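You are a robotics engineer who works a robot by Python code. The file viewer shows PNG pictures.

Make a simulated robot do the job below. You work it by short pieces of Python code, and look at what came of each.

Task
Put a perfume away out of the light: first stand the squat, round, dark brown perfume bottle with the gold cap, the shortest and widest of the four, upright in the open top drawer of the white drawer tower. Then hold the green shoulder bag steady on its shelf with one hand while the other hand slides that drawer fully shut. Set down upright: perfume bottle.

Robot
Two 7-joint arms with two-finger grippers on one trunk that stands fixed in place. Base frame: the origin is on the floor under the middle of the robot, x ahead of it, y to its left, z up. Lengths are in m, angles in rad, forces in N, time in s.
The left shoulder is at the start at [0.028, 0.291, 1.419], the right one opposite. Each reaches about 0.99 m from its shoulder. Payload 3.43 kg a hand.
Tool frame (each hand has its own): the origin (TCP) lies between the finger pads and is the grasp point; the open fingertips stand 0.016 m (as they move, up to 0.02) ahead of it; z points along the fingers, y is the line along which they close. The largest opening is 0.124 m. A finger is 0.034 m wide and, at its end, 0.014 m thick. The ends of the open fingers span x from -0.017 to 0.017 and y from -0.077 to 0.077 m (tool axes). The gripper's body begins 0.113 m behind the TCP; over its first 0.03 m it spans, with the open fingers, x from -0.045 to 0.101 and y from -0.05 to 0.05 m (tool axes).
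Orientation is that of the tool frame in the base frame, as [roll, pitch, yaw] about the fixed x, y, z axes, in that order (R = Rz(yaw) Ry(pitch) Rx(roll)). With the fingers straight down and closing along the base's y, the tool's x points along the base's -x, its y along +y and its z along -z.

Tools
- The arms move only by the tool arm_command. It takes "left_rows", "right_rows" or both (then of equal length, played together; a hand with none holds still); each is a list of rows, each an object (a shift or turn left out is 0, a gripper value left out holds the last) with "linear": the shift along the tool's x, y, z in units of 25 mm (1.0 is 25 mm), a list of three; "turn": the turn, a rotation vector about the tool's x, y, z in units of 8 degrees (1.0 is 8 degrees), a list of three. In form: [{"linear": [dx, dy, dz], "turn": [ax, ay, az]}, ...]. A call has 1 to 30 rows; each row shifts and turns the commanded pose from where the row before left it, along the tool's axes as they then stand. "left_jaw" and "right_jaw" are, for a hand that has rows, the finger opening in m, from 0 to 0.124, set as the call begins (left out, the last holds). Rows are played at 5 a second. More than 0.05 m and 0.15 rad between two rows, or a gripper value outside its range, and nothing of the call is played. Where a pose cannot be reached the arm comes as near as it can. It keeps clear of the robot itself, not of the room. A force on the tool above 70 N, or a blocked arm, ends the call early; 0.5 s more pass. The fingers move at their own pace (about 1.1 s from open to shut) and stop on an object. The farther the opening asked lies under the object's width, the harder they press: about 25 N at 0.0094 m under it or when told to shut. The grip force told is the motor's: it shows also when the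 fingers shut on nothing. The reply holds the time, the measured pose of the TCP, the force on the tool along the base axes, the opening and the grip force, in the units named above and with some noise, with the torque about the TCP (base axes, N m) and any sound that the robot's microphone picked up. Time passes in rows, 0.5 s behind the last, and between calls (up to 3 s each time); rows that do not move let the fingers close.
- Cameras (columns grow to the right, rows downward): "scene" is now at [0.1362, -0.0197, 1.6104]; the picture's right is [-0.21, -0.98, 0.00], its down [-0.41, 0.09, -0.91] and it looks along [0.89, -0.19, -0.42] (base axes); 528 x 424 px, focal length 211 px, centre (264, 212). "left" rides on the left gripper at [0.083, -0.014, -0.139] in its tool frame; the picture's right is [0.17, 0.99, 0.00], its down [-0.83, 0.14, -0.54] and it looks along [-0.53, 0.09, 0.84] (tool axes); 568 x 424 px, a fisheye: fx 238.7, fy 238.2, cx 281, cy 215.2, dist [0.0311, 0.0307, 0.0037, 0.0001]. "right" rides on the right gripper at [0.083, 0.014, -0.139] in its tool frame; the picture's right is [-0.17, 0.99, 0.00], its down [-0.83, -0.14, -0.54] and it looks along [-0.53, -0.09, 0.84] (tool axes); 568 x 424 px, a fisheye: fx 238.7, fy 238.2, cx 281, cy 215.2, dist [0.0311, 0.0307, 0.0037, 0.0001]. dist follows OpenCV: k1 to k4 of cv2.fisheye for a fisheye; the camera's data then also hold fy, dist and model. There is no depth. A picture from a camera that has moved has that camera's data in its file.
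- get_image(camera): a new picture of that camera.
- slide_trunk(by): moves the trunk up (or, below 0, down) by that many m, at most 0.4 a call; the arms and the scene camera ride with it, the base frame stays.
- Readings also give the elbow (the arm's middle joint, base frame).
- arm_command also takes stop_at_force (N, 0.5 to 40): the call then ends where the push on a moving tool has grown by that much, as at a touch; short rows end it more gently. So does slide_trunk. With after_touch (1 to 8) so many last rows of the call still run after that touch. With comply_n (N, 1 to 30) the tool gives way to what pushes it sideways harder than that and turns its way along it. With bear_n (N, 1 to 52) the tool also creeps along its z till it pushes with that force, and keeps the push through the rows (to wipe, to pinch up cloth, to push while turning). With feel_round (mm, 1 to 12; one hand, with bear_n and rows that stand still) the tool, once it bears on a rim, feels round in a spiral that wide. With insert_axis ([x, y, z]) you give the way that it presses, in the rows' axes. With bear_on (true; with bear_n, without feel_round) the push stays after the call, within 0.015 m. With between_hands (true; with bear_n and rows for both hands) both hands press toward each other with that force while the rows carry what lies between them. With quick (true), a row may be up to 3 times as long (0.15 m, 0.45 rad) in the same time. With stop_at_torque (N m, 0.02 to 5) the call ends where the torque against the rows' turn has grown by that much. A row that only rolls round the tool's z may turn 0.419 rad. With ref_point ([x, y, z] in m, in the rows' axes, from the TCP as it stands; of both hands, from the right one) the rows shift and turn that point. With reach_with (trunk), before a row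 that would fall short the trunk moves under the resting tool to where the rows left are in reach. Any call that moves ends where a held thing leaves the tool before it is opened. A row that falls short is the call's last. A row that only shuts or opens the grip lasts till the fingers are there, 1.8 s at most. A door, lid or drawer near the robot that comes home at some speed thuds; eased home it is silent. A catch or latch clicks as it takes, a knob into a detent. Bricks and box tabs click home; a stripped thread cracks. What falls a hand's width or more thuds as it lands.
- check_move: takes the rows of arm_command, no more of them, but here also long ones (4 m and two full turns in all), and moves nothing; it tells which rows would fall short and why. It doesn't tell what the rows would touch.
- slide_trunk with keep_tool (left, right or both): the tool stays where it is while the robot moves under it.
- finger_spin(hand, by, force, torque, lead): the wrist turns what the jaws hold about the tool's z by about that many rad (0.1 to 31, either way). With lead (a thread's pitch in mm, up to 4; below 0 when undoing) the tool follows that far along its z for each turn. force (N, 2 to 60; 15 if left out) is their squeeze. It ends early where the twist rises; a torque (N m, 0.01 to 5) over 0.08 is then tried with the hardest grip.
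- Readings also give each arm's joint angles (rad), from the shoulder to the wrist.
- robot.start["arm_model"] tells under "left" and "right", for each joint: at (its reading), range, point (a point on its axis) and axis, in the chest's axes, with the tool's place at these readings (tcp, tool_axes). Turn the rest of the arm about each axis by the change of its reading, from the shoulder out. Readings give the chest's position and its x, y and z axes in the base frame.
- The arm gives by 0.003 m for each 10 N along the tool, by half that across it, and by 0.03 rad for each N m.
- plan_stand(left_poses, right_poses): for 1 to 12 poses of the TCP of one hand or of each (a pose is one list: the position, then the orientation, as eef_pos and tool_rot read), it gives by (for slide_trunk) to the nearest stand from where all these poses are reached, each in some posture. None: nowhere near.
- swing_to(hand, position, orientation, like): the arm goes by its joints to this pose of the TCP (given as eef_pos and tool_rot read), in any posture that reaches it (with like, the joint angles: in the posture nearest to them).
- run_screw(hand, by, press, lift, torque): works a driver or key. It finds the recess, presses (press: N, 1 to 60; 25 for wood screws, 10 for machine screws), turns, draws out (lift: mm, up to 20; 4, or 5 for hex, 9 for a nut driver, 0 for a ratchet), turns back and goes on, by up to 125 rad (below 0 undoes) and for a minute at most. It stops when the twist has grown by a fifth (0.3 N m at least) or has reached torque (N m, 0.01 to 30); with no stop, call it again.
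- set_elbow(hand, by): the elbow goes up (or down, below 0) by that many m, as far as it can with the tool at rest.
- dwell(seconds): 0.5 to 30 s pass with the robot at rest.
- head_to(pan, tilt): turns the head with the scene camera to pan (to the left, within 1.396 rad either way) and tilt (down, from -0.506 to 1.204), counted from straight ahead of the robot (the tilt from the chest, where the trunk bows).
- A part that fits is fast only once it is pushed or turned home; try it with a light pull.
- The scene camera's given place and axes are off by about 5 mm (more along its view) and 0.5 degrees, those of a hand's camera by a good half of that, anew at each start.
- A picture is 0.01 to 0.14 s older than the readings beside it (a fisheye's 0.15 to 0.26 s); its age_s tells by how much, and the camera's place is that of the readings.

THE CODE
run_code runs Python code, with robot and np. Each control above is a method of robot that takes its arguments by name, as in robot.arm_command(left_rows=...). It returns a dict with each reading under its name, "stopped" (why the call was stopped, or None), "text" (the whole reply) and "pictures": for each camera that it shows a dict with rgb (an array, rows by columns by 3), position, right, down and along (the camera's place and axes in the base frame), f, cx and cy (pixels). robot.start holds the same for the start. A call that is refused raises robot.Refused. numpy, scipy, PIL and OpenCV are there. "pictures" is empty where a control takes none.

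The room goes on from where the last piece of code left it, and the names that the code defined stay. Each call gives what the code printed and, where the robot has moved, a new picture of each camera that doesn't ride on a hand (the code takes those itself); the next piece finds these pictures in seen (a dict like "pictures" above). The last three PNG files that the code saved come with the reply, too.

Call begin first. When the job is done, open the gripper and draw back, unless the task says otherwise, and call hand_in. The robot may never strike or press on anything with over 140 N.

Request:
begin()

```text
The code runs in /workdir/runs/start0.
clock: 0.0
left_eef_pos: [0.4216, 0.1046, 1.5084]
left_tool_rot: [-3.14, 0.002, -3.141]
left_ft_force: [0.7, -0.1, 0.8]
left_moment: [-0.03, 0.0, 0.01]
left_grip_width: 0.1242
left_gripper_force: 0.2
left_joint angles: [2.96, 0.089, -2.107, 1.47, -1.461, 1.176, 2.677]
left_elbow: [0.1958, 0.2973, 1.7676]
right_eef_pos: [0.4655, -0.2169, 1.4948]
right_tool_rot: [-3.141, 0.0, -3.14]
right_ft_force: [0.2, 0.3, 0.3]
right_moment: [0.01, -0.02, 0.01]
right_grip_width: 0.1239
right_gripper_force: 0.1
right_joint angles: [2.957, 0.216, -2.323, 1.478, -1.459, 1.127, 2.435]
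right_elbow: [0.2009, -0.3513, 1.7564]
trunk travel left (down, up): [-0.563, 0.028]
chest position: [0.0084, 0.0001, 1.4237]
chest axes: [[0.9746, 0.0, -0.2241], [0.0, 1.0, 0.0], [0.2241, 0.0, 0.9746]]
head pan, tilt: [-0.208, 0.431]
at 0 s; pictures: scene
```

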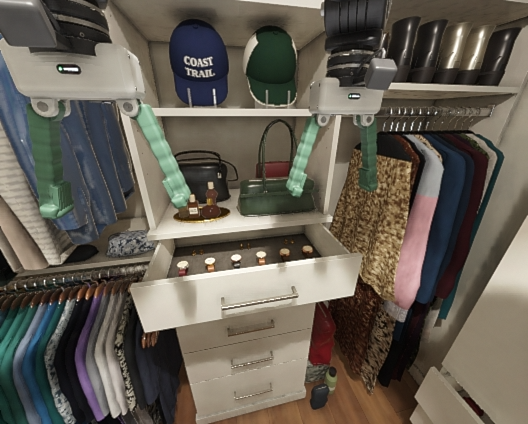

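```python
from PIL import Image
import cv2
print(robot.start.keys())
print({k:v for k,v in robot.start.items() if k not in('pictures','text')})
def save(p,name,scale=2,crop=None):
    im=Image.fromarray(p['rgb'].astype('uint8'))
    if crop: im=im.crop(crop)
    im=im.resize((int(im.width*scale),int(im.height*scale)),Image.LANCZOS)
    im.save(name)
r=robot.get_image(camera='scene'); print(r.keys()); S=r['pictures']['scene']; print({k:v for k,v in S.items() if k!='rgb'})
save(S,'s.png',4,(110,90,380,350))
L=robot.get_image(camera='left')['pictures']['left']; save(L,'l.png')
R=robot.get_image(camera='right')['pictures']['right']; save(R,'r.png')
print({k:v for k,v in L.items() if k!='rgb'})
```

```text
dict_keys(['stopped', 'text', 'clock', 'left_eef_pos', 'left_tool_rot', 'left_ft_force', 'left_moment', 'left_grip_width', 'left_gripper_force', 'left_joint angles', 'left_elbow', 'right_eef_pos', 'right_tool_rot', 'right_ft_force', 'right_moment', 'right_grip_width', 'right_gripper_force', 'right_joint angles', 'right_elbow', 'trunk travel left (down, up)', 'chest position', 'chest axes', 'head pan, tilt', 'pictures', 'arm_model'])
{'stopped': None, 'clock': 0.0, 'left_eef_pos': [0.4216, 0.1046, 1.5084], 'left_tool_rot': [-3.14, 0.002, -3.141], 'left_ft_force': [0.7, -0.1, 0.8], 'left_moment': [-0.03, 0.0, 0.01], 'left_grip_width': 0.1242, 'left_gripper_force': 0.2, 'left_joint angles': [2.96, 0.089, -2.107, 1.47, -1.461, 1.176, 2.677], 'left_elbow': [0.1958, 0.2973, 1.7676], 'right_eef_pos': [0.4655, -0.2169, 1.4948], 'right_tool_rot': [-3.141, 0.0, -3.14], 'right_ft_force': [0.2, 0.3, 0.3], 'right_moment': [0.01, -0.02, 0.01], 'right_grip_width': 0.1239, 'right_gripper_force': 0.1, 'right_joint angles': [2.957, 0.216, -2.323, 1.478, -1.459, 1.127, 2.435], 'right_elbow':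 [0.2009, -0.3513, 1.7564], 'trunk travel left (down, up)': [-0.563, 0.028], 'chest position': [0.0084, 0.0001, 1.4237], 'chest axes': [[0.9746, 0.0, -0.2241], [0.0, 1.0, 0.0], [0.2241, 0.0, 0.9746]], 'head pan, tilt': [-0.208, 0.431], 'arm_model': {'left': {'at': [2.96008, 0.08954, -2.10731, 1.47044, -1.45997, 1.17635, 2.67681], 'range': [[-1.15192, 2.96706], [-0.40143, 2.56563], [-2.56563, 2.56563], [0.03491, 2.51327], [-1.46608, 1.46608], [-2.00713, 2.00713], [-3.00197, 3.00197]], 'point': [[0.02, 0.2161, 0.0], [0.02, 0.291, 0.0], [0.0408, 0.3013, 0.1131], [0.1058, 0.2979, 0.3764], [0.2562, 0.0718, 0.4302], [0.3277, 0.1049, 0.4149], [0.34, 0.1048, 0.3613]], 'axis': [[0.0, -1.0, 0.0], [-0.9836, 0.0, 0.1806], [-0.1799, -0.0893, -0.9796], [0.8371, 0.5091, -0.2001], [-0.1272, -0.1747, -0.9764], [-0.4362, 0.8939, -0.1031], [-0.225, 0.0026, 0.9744]], 'slides': [False, False, False, False, False, False, False], 'tcp': [0.3828, 0.1043, 0.1762], 'tool_axes': [[-0.9744, 0.0, -0.225], [0.0006, 1.0, -0.0025], [0.225, -0.0026, -0.9744]]}, 'right': {'at': [2.95589, 0.21572, -2.32251, 1.47864, -1.45997, 1.12731, 2.43473], 'range': [[-1.15192, 2.96706], [-0.40143, 2.56563], [-2.56563, 2.56563], [0.03491, 2.51327], [-1.46608, 1.46608], [-2.00713, 2.00713], [-3.00197, 3.00197]], 'point': [[0.02, -0.216, 0.0], [0.02, -0.291, 0.0], [0.0408, -0.3157, 0.1108], [0.1118, -0.3504, 0.3703], [0.3117, -0.1694, 0.4328], [0.3732, -0.2165, 0.4116], [0.3856, -0.2165, 0.358]], 'axis': [[0.0, -1.0, 0.0], [0.9828, 0.0, -0.1846], [0.1803, -0.214, 0.9601], [-0.691, 0.6671, 0.2784], [0.1151, -0.2787, 0.9534], [0.6328, 0.7604, 0.1459], [0.2245, 0.0001, -0.9745]], 'slides': [False, False, False, False, False, False, False], 'tcp': [0.4282, -0.2165, 0.1728], 'tool_axes': [[-0.9745, -0.0001, -0.2245], [-0.0001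, 1.0, 0.0001], [0.2245, 0.0001, -0.9745]]}}}
dict_keys(['stopped', 'text', 'taken', 'pictures'])
{'position': array([ 0.1362, -0.0197,  1.6104]), 'right': array([-0.2061, -0.9785,  0.    ]), 'down': array([-0.4085,  0.086 , -0.9087]), 'along': array([ 0.8892, -0.1873, -0.4174]), 'f': 210.8, 'cx': 264.0, 'cy': 212.0, 'age_s': 0.088}
{'position': array([0.3382, 0.0906, 1.6481]), 'right': array([-0.1667,  0.986 , -0.0029]), 'down': array([0.8306, 0.1421, 0.5384]), 'along': array([ 0.5314,  0.0874, -0.8427]), 'f': 238.7, 'cx': 281.0, 'cy': 215.2, 'fy': 238.2, 'dist': array([0.0311, 0.0307, 0.0037, 0.0001]), 'model': 'fisheye', 'age_s': 0.241}
at 0 s; pictures: s.png, l.png, r.png
```

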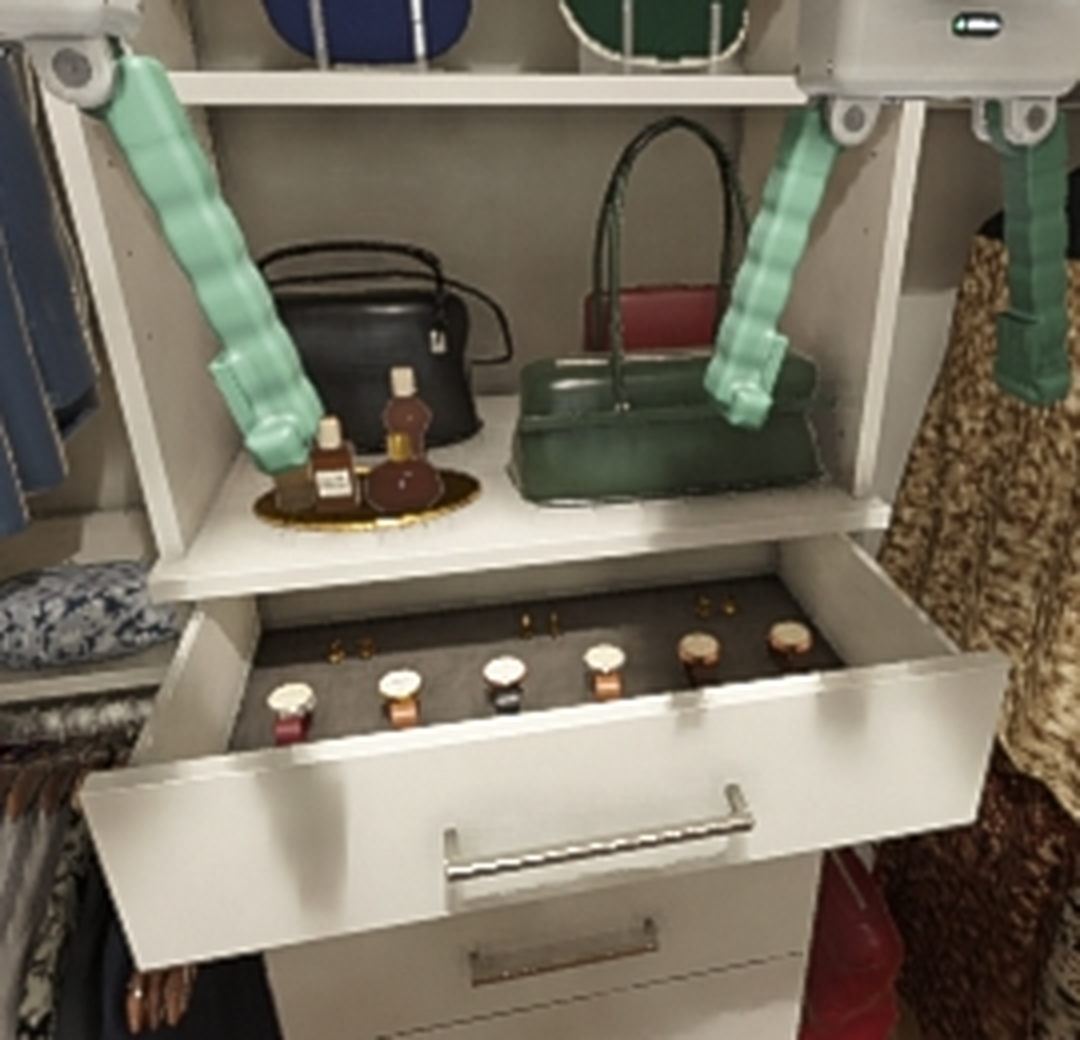

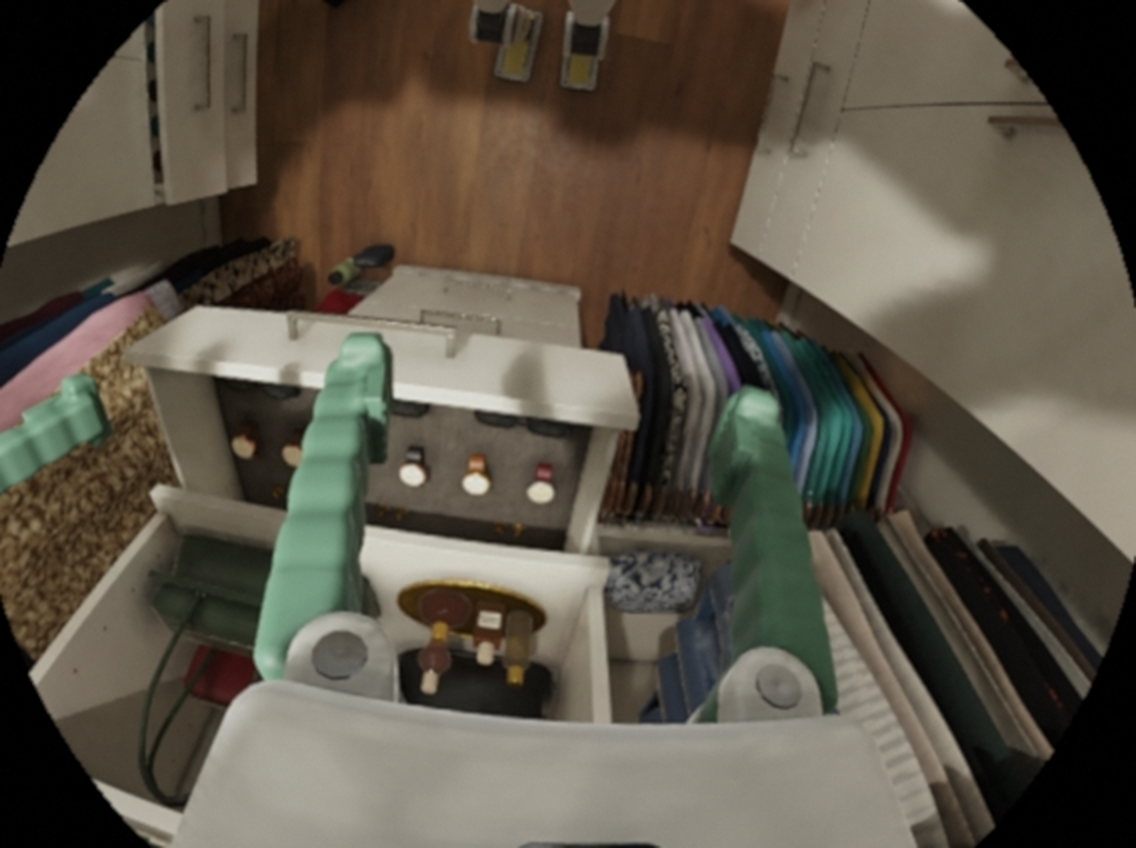

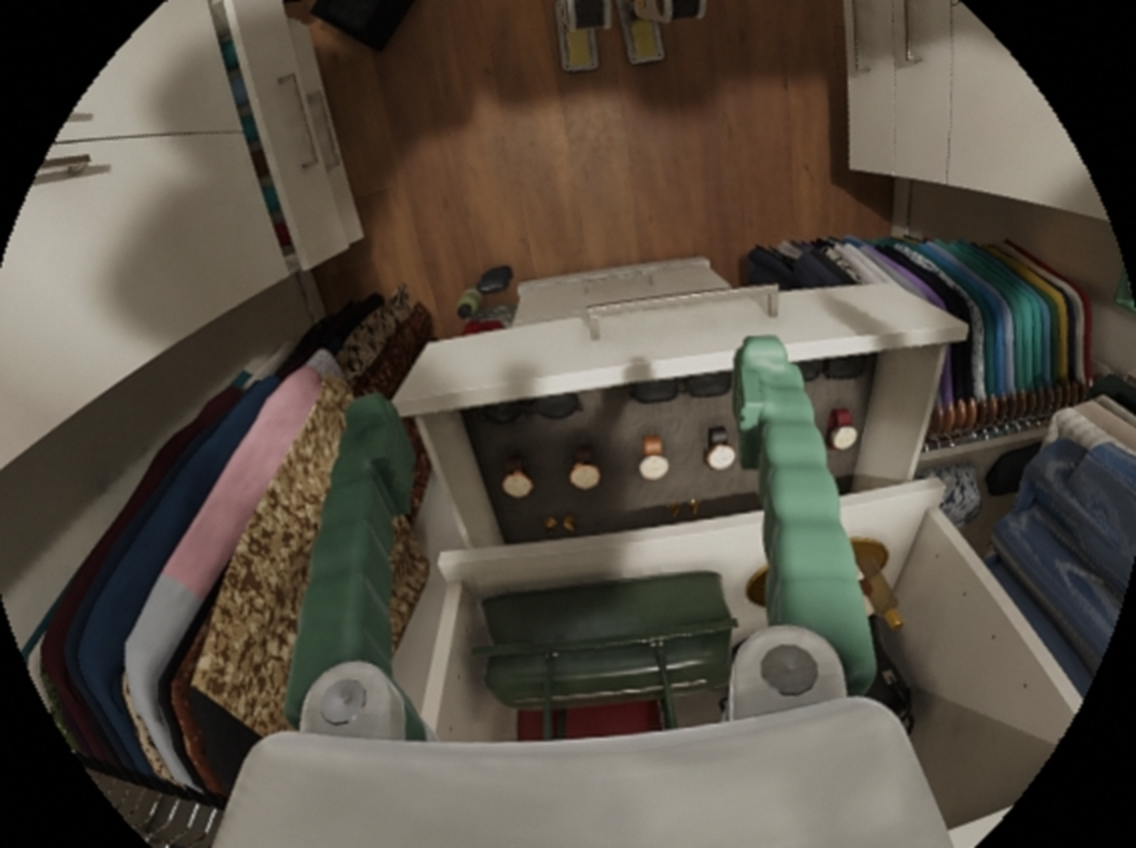

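```python
from scipy.spatial.transform import Rotation as Rot
np.set_printoptions(precision=4,suppress=True)
def ray(p,u,v):
    if p.get('model')=='fisheye':
        x=(u-p['cx'])/p['f']; y=(v-p['cy'])/p['fy']; td=np.hypot(x,y); k=p['dist']; t=td
        for _ in range(20):
            f=t*(1+k[0]*t**2+k[1]*t**4+k[2]*t**6+k[3]*t**8)-td
            df=1+3*k[0]*t**2+5*k[1]*t**4+7*k[2]*t**6+9*k[3]*t**8
            t-=f/df
        s=np.sin(t)/td if td>1e-9 else 1
        d=np.array([x*s,y*s,np.cos(t)])
    else:
        d=np.array([(u-p['cx'])/p['f'],(v-p['cy'])/p['f'],1.]); d/=np.linalg.norm(d)
    w=d[0]*np.array(p['right'])+d[1]*np.array(p['down'])+d[2]*np.array(p['along'])
    return np.array(p['position']),w/np.linalg.norm(w)
def proj(p,X):
    d=np.array(X)-p['position']; c=np.array([d@p['right'],d@p['down'],d@p['along']])
    if p.get('model')=='fisheye':
        r=np.hypot(c[0],c[1]); t=np.arctan2(r,c[2]); k=p['dist']
        td=t*(1+k[0]*t**2+k[1]*t**4+k[2]*t**6+k[3]*t**8)
        return np.array([p['cx']+p['f']*td*c[0]/r,p['cy']+p['fy']*td*c[1]/r])
    return np.array([p['cx']+p['f']*c[0]/c[2],p['cy']+p['f']*c[1]/c[2]])
def tri(*obs):
    A=np.zeros((3,3));b=np.zeros(3);rs=[]
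    for p,u,v in obs:
        o,d=ray(p,u,v);M=np.eye(3)-np.outer(d,d);A+=M;b+=M@o;rs.append((o,M))
    X=np.linalg.solve(A,b)
    return X,[round(float(np.linalg.norm(M@(X-o))),4) for o,M in rs]
def onz(p,u,v,z):
    o,d=ray(p,u,v);return o+d*(z-o[2])/d[2]
def onx(p,u,v,x):
    o,d=ray(p,u,v);return o+d*(x-o[0])/d[0]
s=lambda u,v:(S,110+u/4-.5,90+v/4-.5)
l=lambda u,v:(L,u/2-.5,v/2-.5)
r_=lambda u,v:(R,u/2-.5,v/2-.5)
print('drawer TL',tri(s(85,785),l(638,420),r_(966,330)))
print('drawer TR',tri(s(1003,655),l(125,355),r_(393,408)))
print('drawer BL',tri(s(142,970),l(624,354),r_(890,284)))
print('drawer BR',tri(s(975,820),l(194,307),r_(428,343)))
print('handle L',tri(s(450,872),l(452,330),r_(775,288)))
print('handle R',tri(s(750,822),l(291,314),r_(590,311)))
print('shelf L top',tri(s(155,575),l(608,568),r_(942,486)))
print('shelf R top',tri(s(888,510),l(152,494),r_(440,560)))
print('watch1',tri(s(291,697),l(541,491),r_(843,437)))
print('watch2',tri(s(399,683),l(476,482)))
print('watch3',tri(s(504,669),l(412,473),r_(720,457)))
print('watch4',tri(s(605,657),r_(653,466)))
print('watch5',tri(s(698,646),r_(584,475)))
print('watch6',tri(s(790,635),l(244,447),r_(517,484)))
print('cap',tri(s(399,440),l(440,637)))
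print('body',tri(s(404,484),l(445,607)))
print('cap2',tri(s(403,375),l(429,685)))
print('cap3',tri(s(329,425),l(485,657)))
print('ear',tri(s(541,625),l(390,514),r_(684,509)))
print('handle top',tri(s(675,120),l(165,800)))
```

```text
drawer TL (array([0.5755, 0.208 , 1.2372]), [0.0057, 0.0042, 0.0037])
drawer TR (array([ 0.5784, -0.4037,  1.2389]), [0.0027, 0.0025, 0.003])
drawer BL (array([0.5704, 0.2094, 1.0812]), [0.0051, 0.0052, 0.0041])
drawer BR (array([ 0.5694, -0.4043,  1.0897]), [0.0017, 0.0016, 0.0011])
handle L (array([0.5379, 0.0013, 1.1617]), [0.0043, 0.0031, 0.0026])
handle R (array([ 0.5411, -0.1997,  1.1579]), [0.0017, 0.001, 0.0013])
shelf L top (array([0.7759, 0.2174, 1.263 ]), [0.0082, 0.0067, 0.005])
shelf R top (array([ 0.7788, -0.4152,  1.2602]), [0.0031, 0.0025, 0.0049])
watch1 (array([0.7688, 0.1311, 1.1377]), [0.0073, 0.0052, 0.0046])
watch2 (array([0.7379, 0.0417, 1.1672]), [0.0002, 0.0002])
watch3 (array([ 0.7687, -0.0526,  1.1393]), [0.0069, 0.005, 0.0047])
watch4 (array([ 0.7705, -0.1447,  1.1399]), [0.0043, 0.0043])
watch5 (array([ 0.7704, -0.2355,  1.1391]), [0.005, 0.005])
watch6 (array([ 0.7709, -0.3269,  1.1372]), [0.0042, 0.0024, 0.0039])
cap (array([0.8347, 0.0267, 1.3461]), [0.0023, 0.0023])
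body (array([0.8242, 0.0263, 1.3093]), [0.0024, 0.0024])
cap2 (array([0.8767, 0.0199, 1.3904]), [0.0029, 0.0029])
cap3 (array([0.8352, 0.0818, 1.3641]), [0.0022, 0.0022])
ear (array([ 0.8817, -0.0987,  1.1093]), [0.005, 0.0023, 0.0033])
handle top (array([ 0.8701, -0.2211,  1.5933]), [0.0043, 0.0043])
at 0 s; pictures: none, as the robot has not moved
```

```python
for nm,(u,v) in dict(upL=(175,75),upLb=(175,103),upR=(800,80),upRb=(800,104),sideL=(172,555),sideLt=(60,110),sideR=(865,495),sideRt=(912,110)).items():
    print(nm,onx(*s(u,v),0.80))
ST=dict(robot.start)
def upd(r):
    global ST
    for k,v in r.items():
        if k not in('pictures',): ST[k]=v
    return r
def pose(h): return np.array(ST[h+'_eef_pos']),Rot.from_euler('xyz',ST[h+'_tool_rot']).as_matrix()
def Rt(tilt,yaw=0,roll=0):
    # fingers tilted forward from straight down by tilt (deg); camera on the far/top side; yaw about base z; roll about tool z
    R0=np.array([[1,0,0],[0,-1,0],[0,0,-1.]])
    return Rot.from_euler('z',yaw,degrees=True).as_matrix()@Rot.from_euler('y',-tilt,degrees=True).as_matrix()@R0@Rot.from_euler('z',roll,degrees=True).as_matrix()
def eul(Rm): return [float(a) for a in Rot.from_matrix(Rm).as_euler('xyz')]
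def mkrows(p0,R0,p1,R1,step=0.02,rstep=0.1,n=None):
    rv=Rot.from_matrix(R0.T@R1).as_rotvec(); d=np.array(p1)-p0
    if n is None: n=max(1,int(np.ceil(max(np.linalg.norm(d)/step,np.linalg.norm(rv)/rstep))))
    rows=[];Rc=R0.copy()
    for i in range(n):
        rows.append({'linear':[float(a) for a in Rc.T@d/n/0.025],'turn':[float(a) for a in np.degrees(rv/n)/8]})
        Rc=Rc@Rot.from_rotvec(rv/n).as_matrix()
    return rows
def show(h=None):
    for hh in ([h] if h else ['left','right']):
        print(hh,'pos',ST[hh+'_eef_pos'],'rot',ST[hh+'_tool_rot'],'F',ST[hh+'_ft_force'],'M',ST[hh+'_moment'],'w',ST[hh+'_grip_width'],'gf',ST[hh+'_gripper_force'],'q',ST[hh+'_joint angles'],'elb',ST[hh+'_elbow'])
    print('stopped:',ST['stopped'],'chest',ST['chest position'],'t',ST['clock'])
def move(h,p1,R1=None,step=0.02,rstep=0.1,jaw=None,quiet=False,**kw):
    p0,R0=pose(h)
    if R1 is None:R1=R0
    rows=mkrows(p0,R0,p1,R1,step,rstep)
    for i in range(0,len(rows),30):
        a={h+'_rows':rows[i:i+30]}
        if jaw is not None:a[h+'_jaw']=jaw
        r=upd(robot.arm_command(**a,**kw))
        if r['stopped']: break
    if not quiet:
        show(h)
        for ln in r['text'].split('\n'):
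            if any(w in ln.lower() for w in('sound','short','heard','click','thud')): print('  >>',ln)
    return r
def check(h,p1,R1,n=None):
    p0,R0=pose(h)
    r=robot.check_move(**{h+'_rows':mkrows(p0,R0,p1,R1,0.04,0.14,n)})
    print(r['text'])
def fk(h,q=None):
    m=robot.start['arm_model'][h]
    if q is None:q=ST[h+'_joint angles']
    T=np.eye(4);pts=[]
    for i in range(7):
        pt=np.array(m['point'][i]);ax=np.array(m['axis'][i]);ax=ax/np.linalg.norm(ax)
        pts.append(T[:3,:3]@pt+T[:3,3])
        Ri=Rot.from_rotvec(ax*(q[i]-m['at'][i])).as_matrix();Ti=np.eye(4);Ti[:3,:3]=Ri;Ti[:3,3]=pt-Ri@pt
        T=T@Ti
    pts.append(T[:3,:3]@np.array(m['tcp'])+T[:3,3])
    C=np.array(ST['chest axes']).T;c=np.array(ST['chest position'])
    return np.array([C@p+c for p in pts]),C@T[:3,:3]@np.array(m['tool_axes']).T
print(fk('left'));print(fk('right'))
print(Rt(25),eul(Rt(25)))
for t in (15,25,35,45):
    print(t,robot.plan_stand(left_poses=[[0.825,0.026,1.33]+eul(Rt(t)),[0.70,0.026,1.17]+eul(Rt(t))])['text'])
```

```text
upL [0.8    0.1378 1.6269]
upLb [0.8    0.1412 1.6102]
upR [ 0.8    -0.2998  1.626 ]
upRb [ 0.8    -0.3014  1.6095]
sideL [0.8    0.2116 1.2757]
sideLt [0.8    0.2116 1.6061]
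sideR [ 0.8    -0.4     1.2708]
sideRt [ 0.8    -0.3957  1.6052]
(array([[0.0279, 0.2162, 1.4192],
       [0.0279, 0.2911, 1.4192],
       [0.0735, 0.3013, 1.5248],
       [0.1959, 0.2978, 1.7668],
       [0.3544, 0.0716, 1.7856],
       [0.4207, 0.1048, 1.7546],
       [0.4207, 0.1047, 1.6997],
       [0.421 , 0.1043, 1.5097]]), array([[-1.0001, -0.0008,  0.0012],
       [-0.0008,  1.    , -0.0021],
       [-0.0012, -0.002 , -1.0001]]))
(array([[ 0.0279, -0.2159,  1.4192],
       [ 0.0279, -0.2909,  1.4192],
       [ 0.0729, -0.3156,  1.5226],
       [ 0.2   , -0.3504,  1.7597],
       [ 0.4089, -0.1696,  1.7762],
       [ 0.4642, -0.2167,  1.7418],
       [ 0.4644, -0.2166,  1.6868],
       [ 0.4647, -0.2165,  1.4968]]), array([[-1.0001,  0.0001,  0.0024],
       [ 0.0001,  1.    ,  0.0007],
       [-0.0024,  0.0007, -1.0001]]))
[[ 0.9063  0.      0.4226]
 [ 0.     -1.      0.    ]
 [ 0.4226  0.     -0.9063]] [3.141592653589793, -0.43633231299858233, 0.0]
15 by: None
25 by: None
35 by: None
45 by: -0.1
at 0 s; pictures: scene
```

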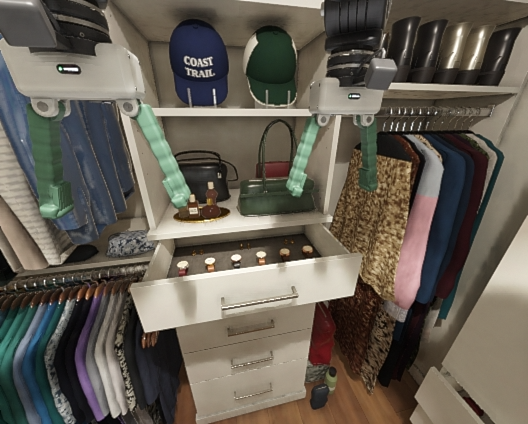

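```python
for t in (30,35,40,45,50,60):
    for y in (0,-15,-30):
        print(t,y,robot.plan_stand(left_poses=[[0.83,0.026,1.335]+eul(Rt(t,y))])['text'], '|', robot.plan_stand(left_poses=[[0.71,0.0,1.18]+eul(Rt(t,y))])['text'])
p0,R0=pose('left')
rows=[{'linear':[0,0,0],'turn':[0,0,180/8/10]}]*10
rows2=mkrows(p0,Rt(0),[0.6,0.08,1.45],Rt(60),n=10)
print(robot.check_move(left_rows=rows+rows2)['text'])
```

```text
30 0 by: None | by: -0.1
30 -15 by: None | by: -0.1
30 -30 by: None | by: -0.1
35 0 by: None | by: -0.1
35 -15 by: -0.1 | by: -0.1
35 -30 by: -0.1 | by: -0.1
40 0 by: 0.0 | by: -0.1
40 -15 by: -0.1 | by: 0.0
40 -30 by: -0.1 | by: 0.0
45 0 by: -0.1 | by: 0.0
45 -15 by: -0.1 | by: 0.0
45 -30 by: -0.1 | by: 0.0
50 0 by: -0.1 | by: 0.0
50 -15 by: -0.1 | by: 0.0
50 -30 by: -0.1 | by: 0.0
60 0 by: -0.1 | by: 0.0
60 -15 by: -0.1 | by: 0.0
60 -30 by: -0.1 | by: 0.0
every row is in reach
at 0 s; pictures: scene
```

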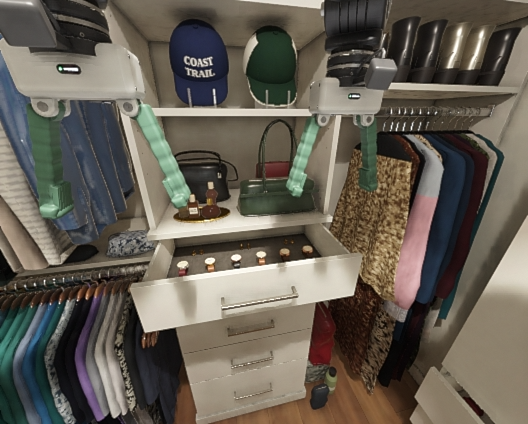

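```python
r=upd(robot.arm_command(left_rows=[{'linear':[0,0,0],'turn':[0,0,180/8/15]}]*15)); show('left')
r=move('left',[0.62,0.06,1.42],Rt(45))
print(fk('left')[0])
L1=robot.get_image(camera='left')['pictures']['left']; save(L1,'l.png',2)
```

```text
left pos [0.4199, 0.1024, 1.5104] rot [3.139, -0.001, -0.002] F [0.5, 0.3, -0.1] M [-0.02, 0.01, 0.0] w 0.1242 gf 0.0 q [2.957, 0.089, -2.112, 1.475, -1.447, 1.176, -0.456] elb [0.1947, 0.298, 1.7681]
stopped: None chest [0.0075, 0.0003, 1.4233] t 3.4
left pos [0.6224, 0.0626, 1.4192] rot [-3.141, -0.783, 0.0] F [0.3, 0.1, -0.1] M [-0.04, 0.04, 0.0] w 0.1242 gf 0.0 q [2.695, 0.117, -2.047, 1.726, -1.1, 0.047, 0.019] elb [0.2796, 0.305, 1.7112]
stopped: None chest [0.0091, -0.0008, 1.4235] t 6.3
[[0.0286 0.2153 1.4191]
 [0.0286 0.2902 1.4191]
 [0.0999 0.3037 1.5089]
 [0.2797 0.3068 1.7119]
 [0.3903 0.0614 1.6472]
 [0.4494 0.0615 1.5929]
 [0.4882 0.0617 1.5539]
 [0.622  0.0623 1.4191]]
at 6 s; pictures: scene, l.png
```

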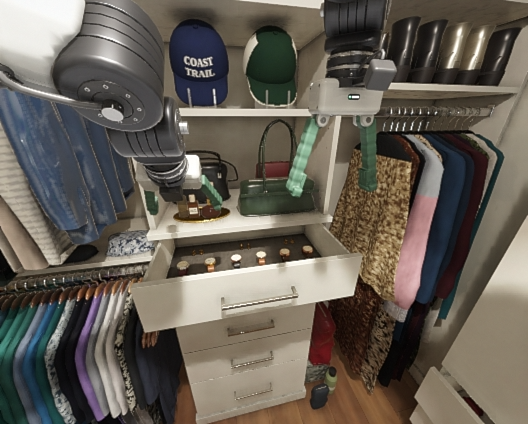

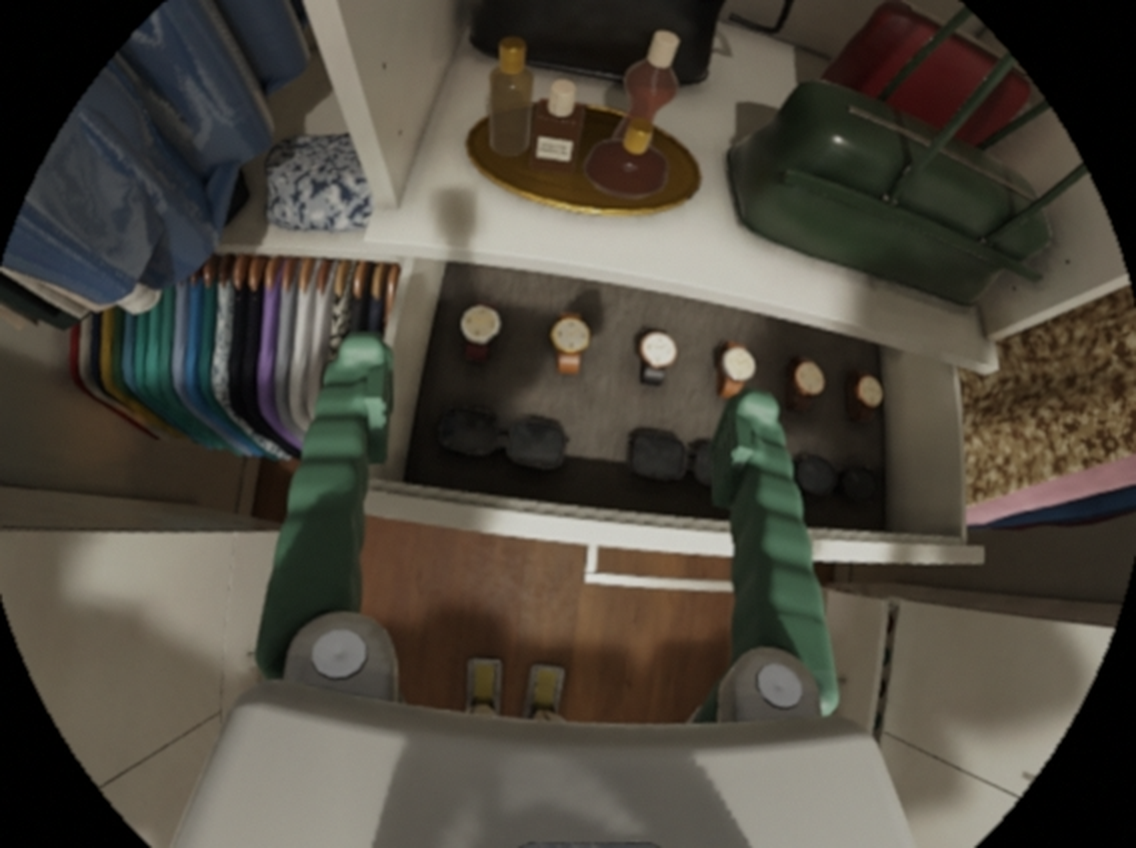

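```python
def shot(h,name=None,scale=2,crop=None):
    robot.dwell(seconds=0.5)
    p=robot.get_image(camera=h)['pictures'][h]
    if name: save(p,name,scale,crop)
    return p
L1=shot('left')
r=move('left',[0.70,-0.03,1.36],Rt(45))
L2=shot('left','l2.png')
r=move('left',[0.74,0.03,1.36],Rt(70))
L3=shot('left','l3.png')
print(fk('left')[0])
```

```text
left pos [0.6992, -0.0292, 1.3586] rot [-3.139, -0.788, 0.001] F [0.2, 0.0, -0.5] M [0.01, -0.01, 0.0] w 0.1242 gf 0.1 q [2.365, -0.105, -1.89, 1.241, -1.223, -0.119, -0.208] elb [0.3538, 0.2194, 1.6097]
stopped: None chest [0.0089, 0.0007, 1.423] t 9.6
left pos [0.7396, 0.029, 1.3631] rot [-3.139, -1.222, 0.0] F [0.6, 0.0, -1.1] M [-0.03, 0.04, -0.02] w 0.1242 gf 0.0 q [2.334, 0.035, -2.044, 1.562, -1.063, -0.686, -0.054] elb [0.3677, 0.277, 1.6029]
stopped: None chest [0.0094, 0.0007, 1.423] t 11.5
[[0.0289 0.2168 1.4184]
 [0.0289 0.2917 1.4184]
 [0.1283 0.2957 1.477 ]
 [0.3683 0.2766 1.6018]
 [0.4691 0.0335 1.5159]
 [0.5102 0.0307 1.447 ]
 [0.5619 0.0308 1.4283]
 [0.7406 0.0309 1.3637]]
at 12 s; pictures: scene, l2.png, l3.png
```

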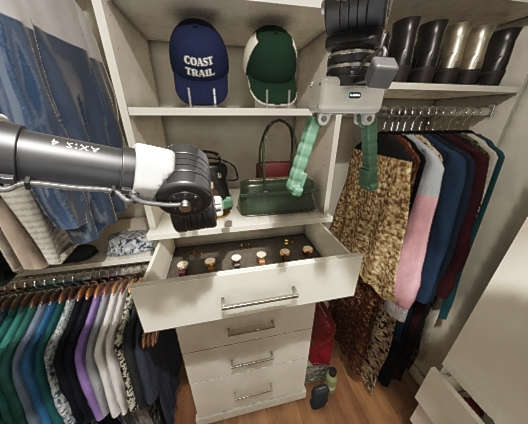

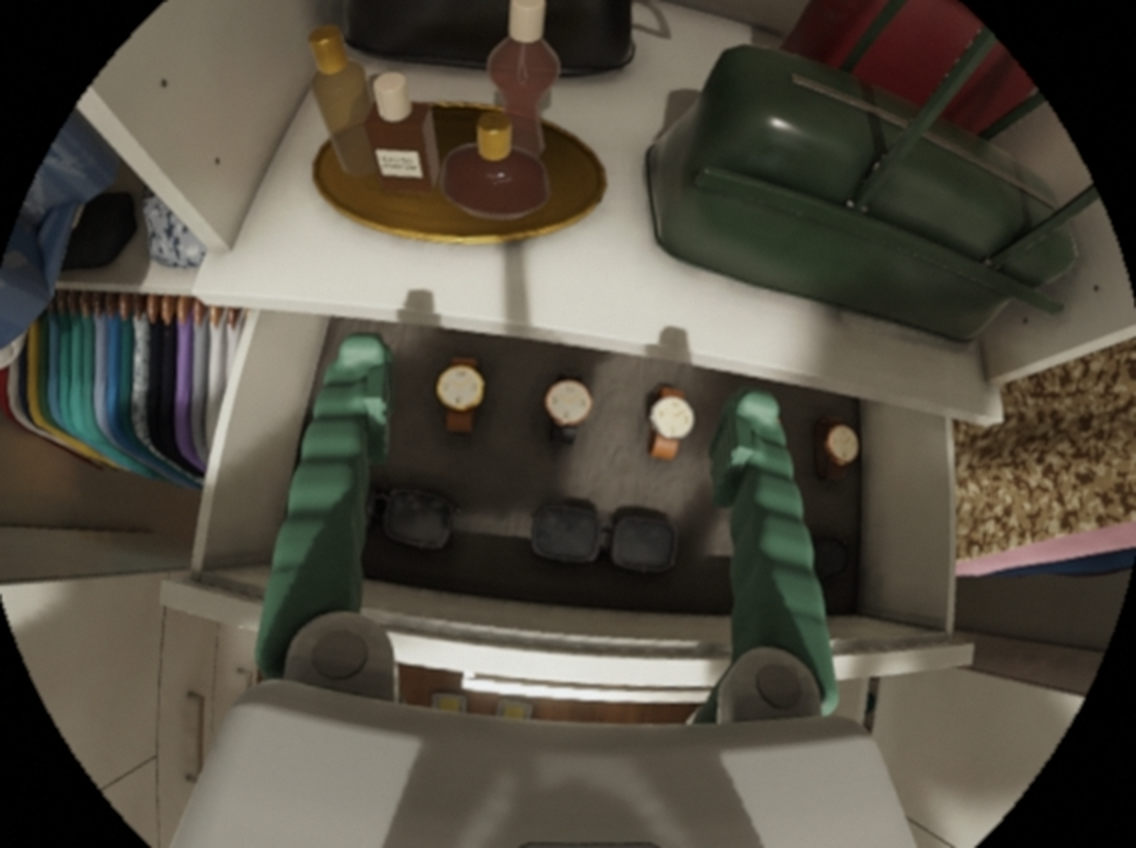

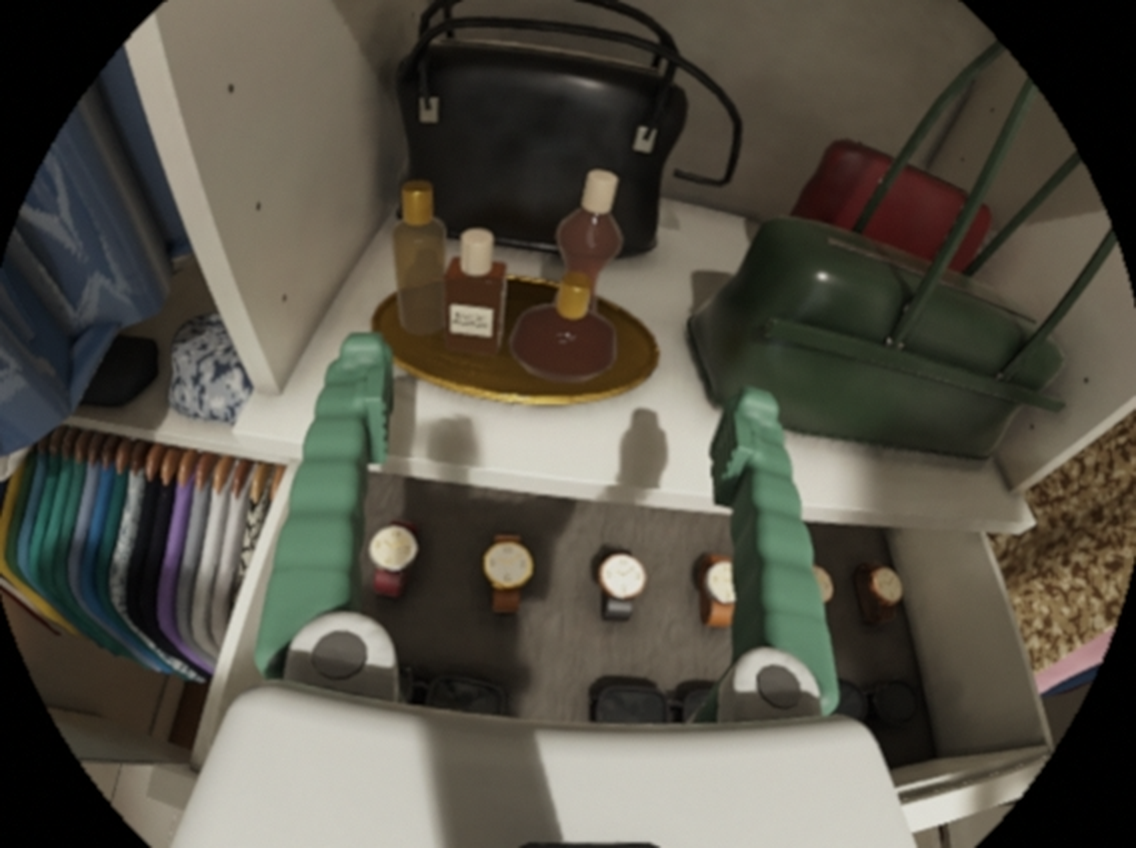

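```python
save(L1,'a.png',8,(230,10,360,120))
save(L2,'b.png',8,(170,20,300,130))
save(L3,'c.png',8,(210,90,340,210))
```

```text
at 12 s; pictures: a.png, b.png, c.png
```

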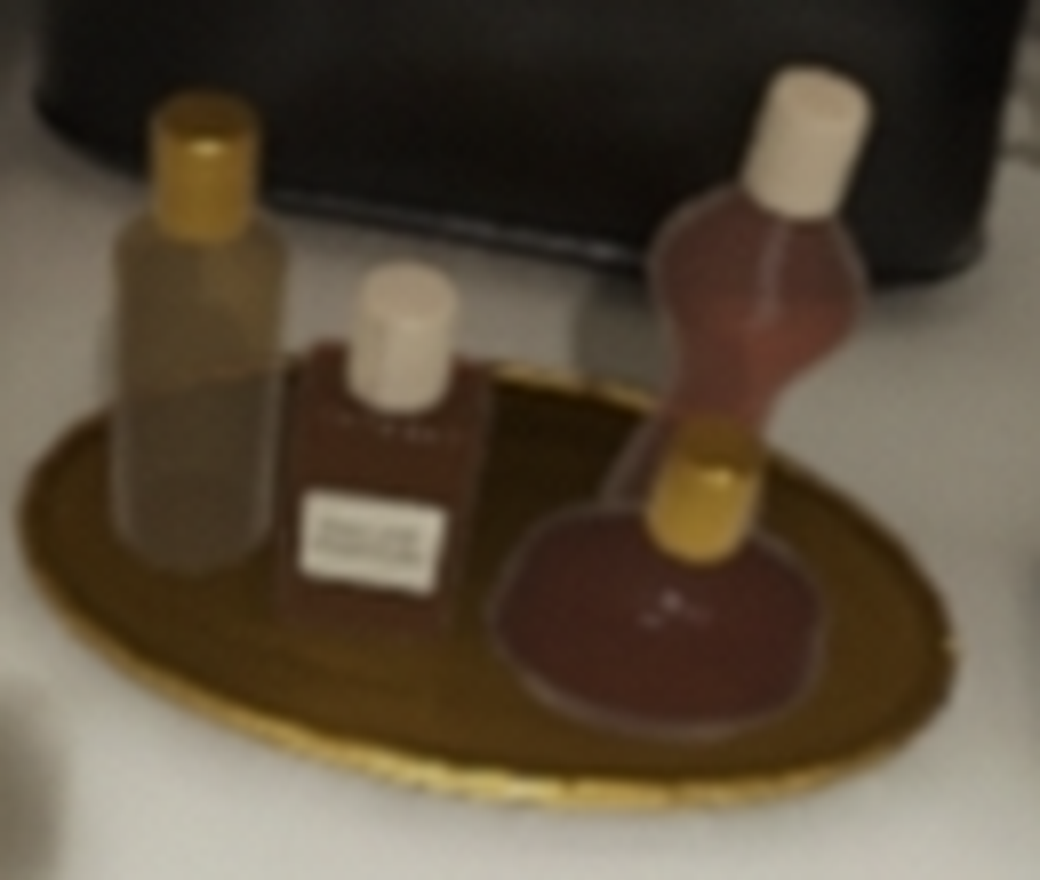

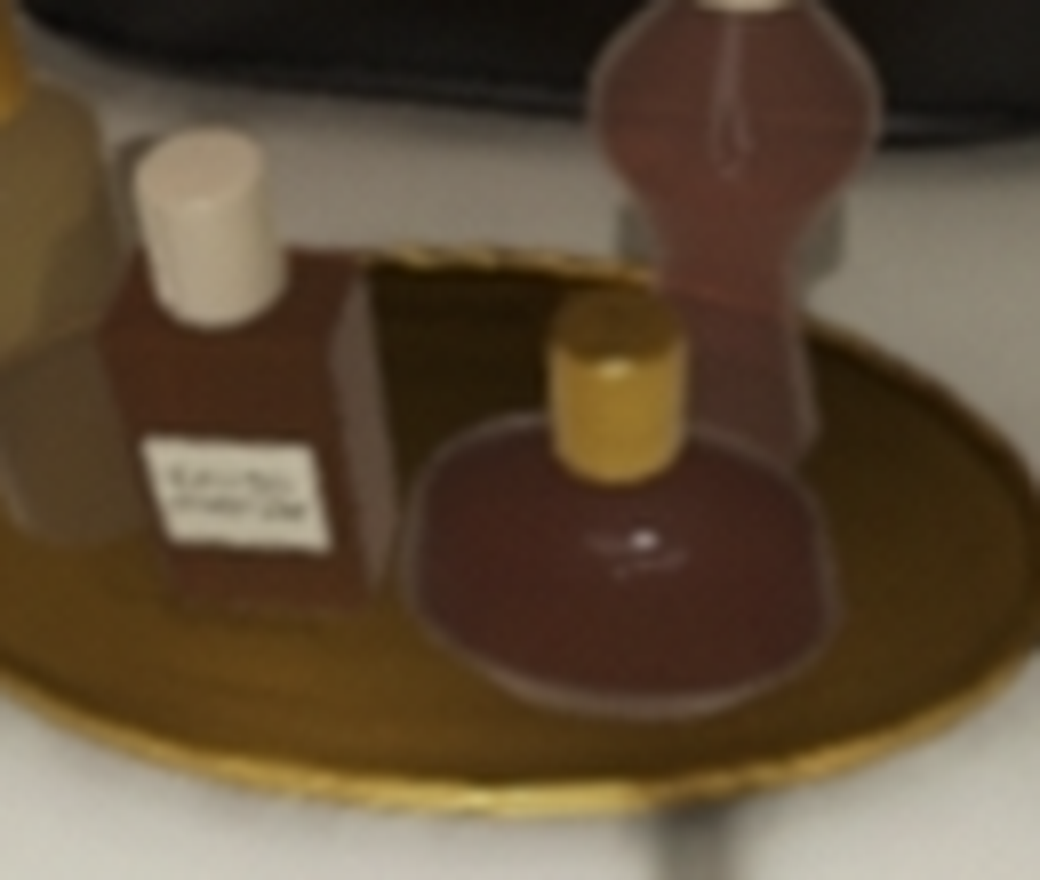

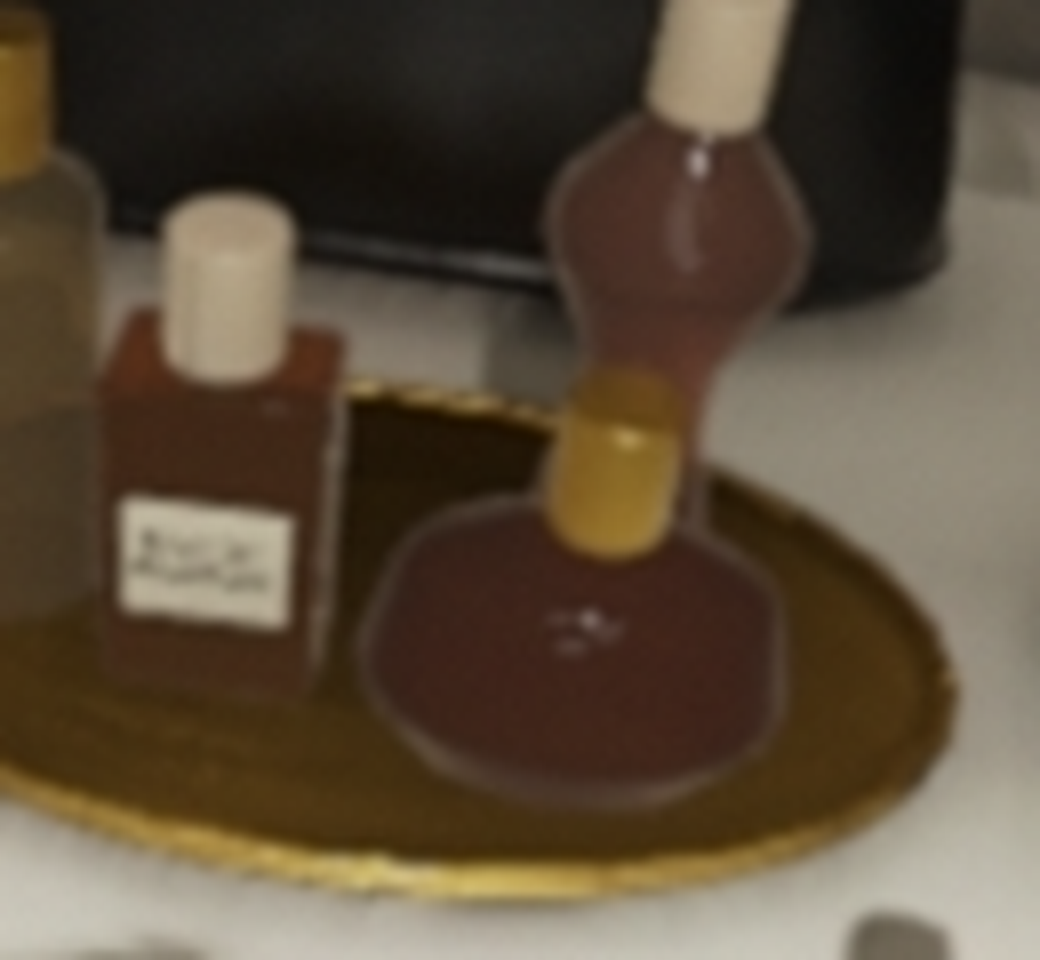

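```python
a=lambda u,v:(L1,230+u/8-.5,10+v/8-.5)
b=lambda u,v:(L2,170+u/8-.5,20+v/8-.5)
c=lambda u,v:(L3,210+u/8-.5,90+v/8-.5)
H=lambda P:(lambda u,v:(P,u/2-.5,v/2-.5))
l1,l2,l3=H(L1),H(L2),H(L3)
print('cap top',tri(a(718,445),b(618,326),c(626,402)))
print('cap bottom front',tri(a(695,562),b(617,484),c(607,558)))
print('body mid',tri(a(660,620),b(620,560),c(575,645)))
print('sq cap top',tri(a(408,295),b(200,168),c(230,225)))
print('sq shoulder FR',tri(a(478,432),b(333,358),c(333,408)))
print('sq shoulder BR',tri(a(492,365),b(362,258),c(346,330)))
print('sq bottom FR',tri(a(445,635),b(370,612),c(312,697)))
print('sq label TR',tri(a(446,508),b(312,444),c(295,512)))
print('pink cap top',tri(a(818,98),l3(602,180)))
print('pink bulge',tri(a(757,280),b(735,110),c(680,232)))
for nm,f,e0,e1,X in [('body',b,(400,555),(838,590),None),('body',c,(357,645),(790,670),None),('cap',b,(548,380),(690,385),None),('pink',b,(588,105),(882,110),None)]:
    o,d0=ray(*f(*e0));o,d1=ray(*f(*e1));print(nm,np.arccos(d0@d1),o)
print('w2',tri(l1(570,334),l2(460,386),l3(508,564)))
print('w3',tri(l1(658,348),l2(568,401),l3(622,576)))
print('w4',tri(l1(738,363),l2(672,418)))
print('w2 strap',tri(l1(568,373),l2(460,431),l3(506,611)))
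print('w3 strap',tri(l1(651,383),l2(563,442),l3(617,619)))
print('glass2 left lens',tri(l1(657,455),l2(565,533)))
print('glass2 left lens top-left',tri(l1(632,431),l2(537,506),l3(598,686)))
print('glass1 right lens top-right',tri(l1(565,426),l2(454,500),l3(503,688)))
print('floor front right corner',tri(l1(886,530),l2(860,614),l3(936,757)))
print('shelf L',tri(l1(366,238),l2(195,288),l3(236,424)))
print('shelf R',tri(l1(996,362),l2(1001,413),l3(1034,520)))
print('drawer front R',tri(l1(983,548),l2(972,646)))
```

```text
cap top (array([0.8624, 0.025 , 1.3363]), [0.0004, 0.0009, 0.0005])
cap bottom front (array([0.8535, 0.0235, 1.3148]), [0.0001, 0.0009, 0.0008])
body mid (array([0.8612, 0.0247, 1.2899]), [0.0004, 0.0009, 0.0011])
sq cap top (array([0.8731, 0.0836, 1.3488]), [0.0003, 0.0009, 0.0007])
sq shoulder FR (array([0.866 , 0.0664, 1.324 ]), [0.0014, 0.0026, 0.0014])
sq shoulder BR (array([0.8833, 0.0665, 1.3268]), [0.0007, 0.0017, 0.0011])
sq bottom FR (array([0.8613, 0.0654, 1.2714]), [0.0012, 0.0014, 0.0003])
sq label TR (array([0.8619, 0.0701, 1.308 ]), [0.0005, 0.0009, 0.0006])
pink cap top (array([0.9272, 0.0175, 1.3725]), [0.0004, 0.0004])
pink bulge (array([0.9171, 0.0182, 1.3343]), [0.0007, 0.0011, 0.0005])
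body 0.21714956562674437 [ 0.6608 -0.0142  1.5171]
body 0.22552734290234455 [0.6386 0.0438 1.4884]
cap 0.06856140820157325 [ 0.6608 -0.0142  1.5171]
pink 0.13618712534435115 [ 0.6608 -0.0142  1.5171]
w2 (array([0.7702, 0.0396, 1.1533]), [0.0043, 0.0023, 0.0023])
w3 (array([ 0.7685, -0.0465,  1.1594]), [0.0041, 0.0023, 0.0028])
w4 (array([ 0.7636, -0.1266,  1.1762]), [0.0029, 0.0029])
w2 strap (array([0.7378, 0.0359, 1.135 ]), [0.0031, 0.0026, 0.0014])
w3 strap (array([ 0.7403, -0.0486,  1.1366]), [0.0035, 0.0025, 0.0019])
glass2 left lens (array([ 0.6673, -0.0579,  1.1472]), [0.0027, 0.0027])
glass2 left lens top-left (array([ 0.6861, -0.0328,  1.1445]), [0.0045, 0.0038, 0.0011])
glass1 right lens top-right (array([0.6809, 0.0322, 1.1434]), [0.0048, 0.0035, 0.003])
floor front right corner (array([ 0.6135, -0.3375,  1.152 ]), [0.0043, 0.0044, 0.0062])
shelf L (array([0.7814, 0.2164, 1.2645]), [0.0021, 0.0028, 0.0008])
shelf R (array([ 0.7798, -0.3797,  1.2828]), [0.0042, 0.0003, 0.0041])
drawer front R (array([ 0.5981, -0.3725,  1.2586]), [0.0007, 0.0007])
at 12 s; pictures: none, as the robot has not moved
```

```python
for t in (40,45,50,55):
    for y in (0,-10,-20,-30):
        print(t,y,robot.plan_stand(left_poses=[[0.862,0.025,1.34]+eul(Rt(t,y))])['text'],'|',robot.plan_stand(left_poses=[[0.862,0.025,1.34]+eul(Rt(t,y)),[0.85,0.025,1.37]+eul(Rt(t,y))])['text'])
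for t in (45,50,55):
    for y in (-30,-45,-60,-75,-90):
        print(t,y,robot.plan_stand(left_poses=[[0.712,-0.005,1.19]+eul(Rt(t,y))])['text'])
check('left',[0.862,0.025,1.34],Rt(45,-15))
check('left',[0.862,0.025,1.34],Rt(50,-15))
```

```text
40 0 by: None | by: None
40 -10 by: None | by: None
40 -20 by: None | by: None
40 -30 by: None | by: None
45 0 by: None | by: None
45 -10 by: -0.1 | by: None
45 -20 by: -0.1 | by: -0.1
45 -30 by: -0.1 | by: -0.1
50 0 by: -0.1 | by: -0.1
50 -10 by: -0.1 | by: -0.1
50 -20 by: -0.1 | by: -0.1
50 -30 by: -0.1 | by: -0.1
55 0 by: -0.1 | by: -0.1
55 -10 by: -0.1 | by: -0.1
55 -20 by: -0.1 | by: -0.1
55 -30 by: -0.1 | by: -0.1
45 -30 by: 0.0
45 -45 by: 0.0
45 -60 by: -0.1
45 -75 by: -0.1
45 -90 by: -0.1
50 -30 by: 0.0
50 -45 by: 0.0
50 -60 by: -0.1
50 -75 by: -0.1
50 -90 by: -0.1
55 -30 by: 0.0
55 -45 by: 0.0
55 -60 by: -0.1
55 -75 by: -0.1
55 -90 by: -0.2
every row is in reach
every row is in reach
at 12 s; pictures: scene
```

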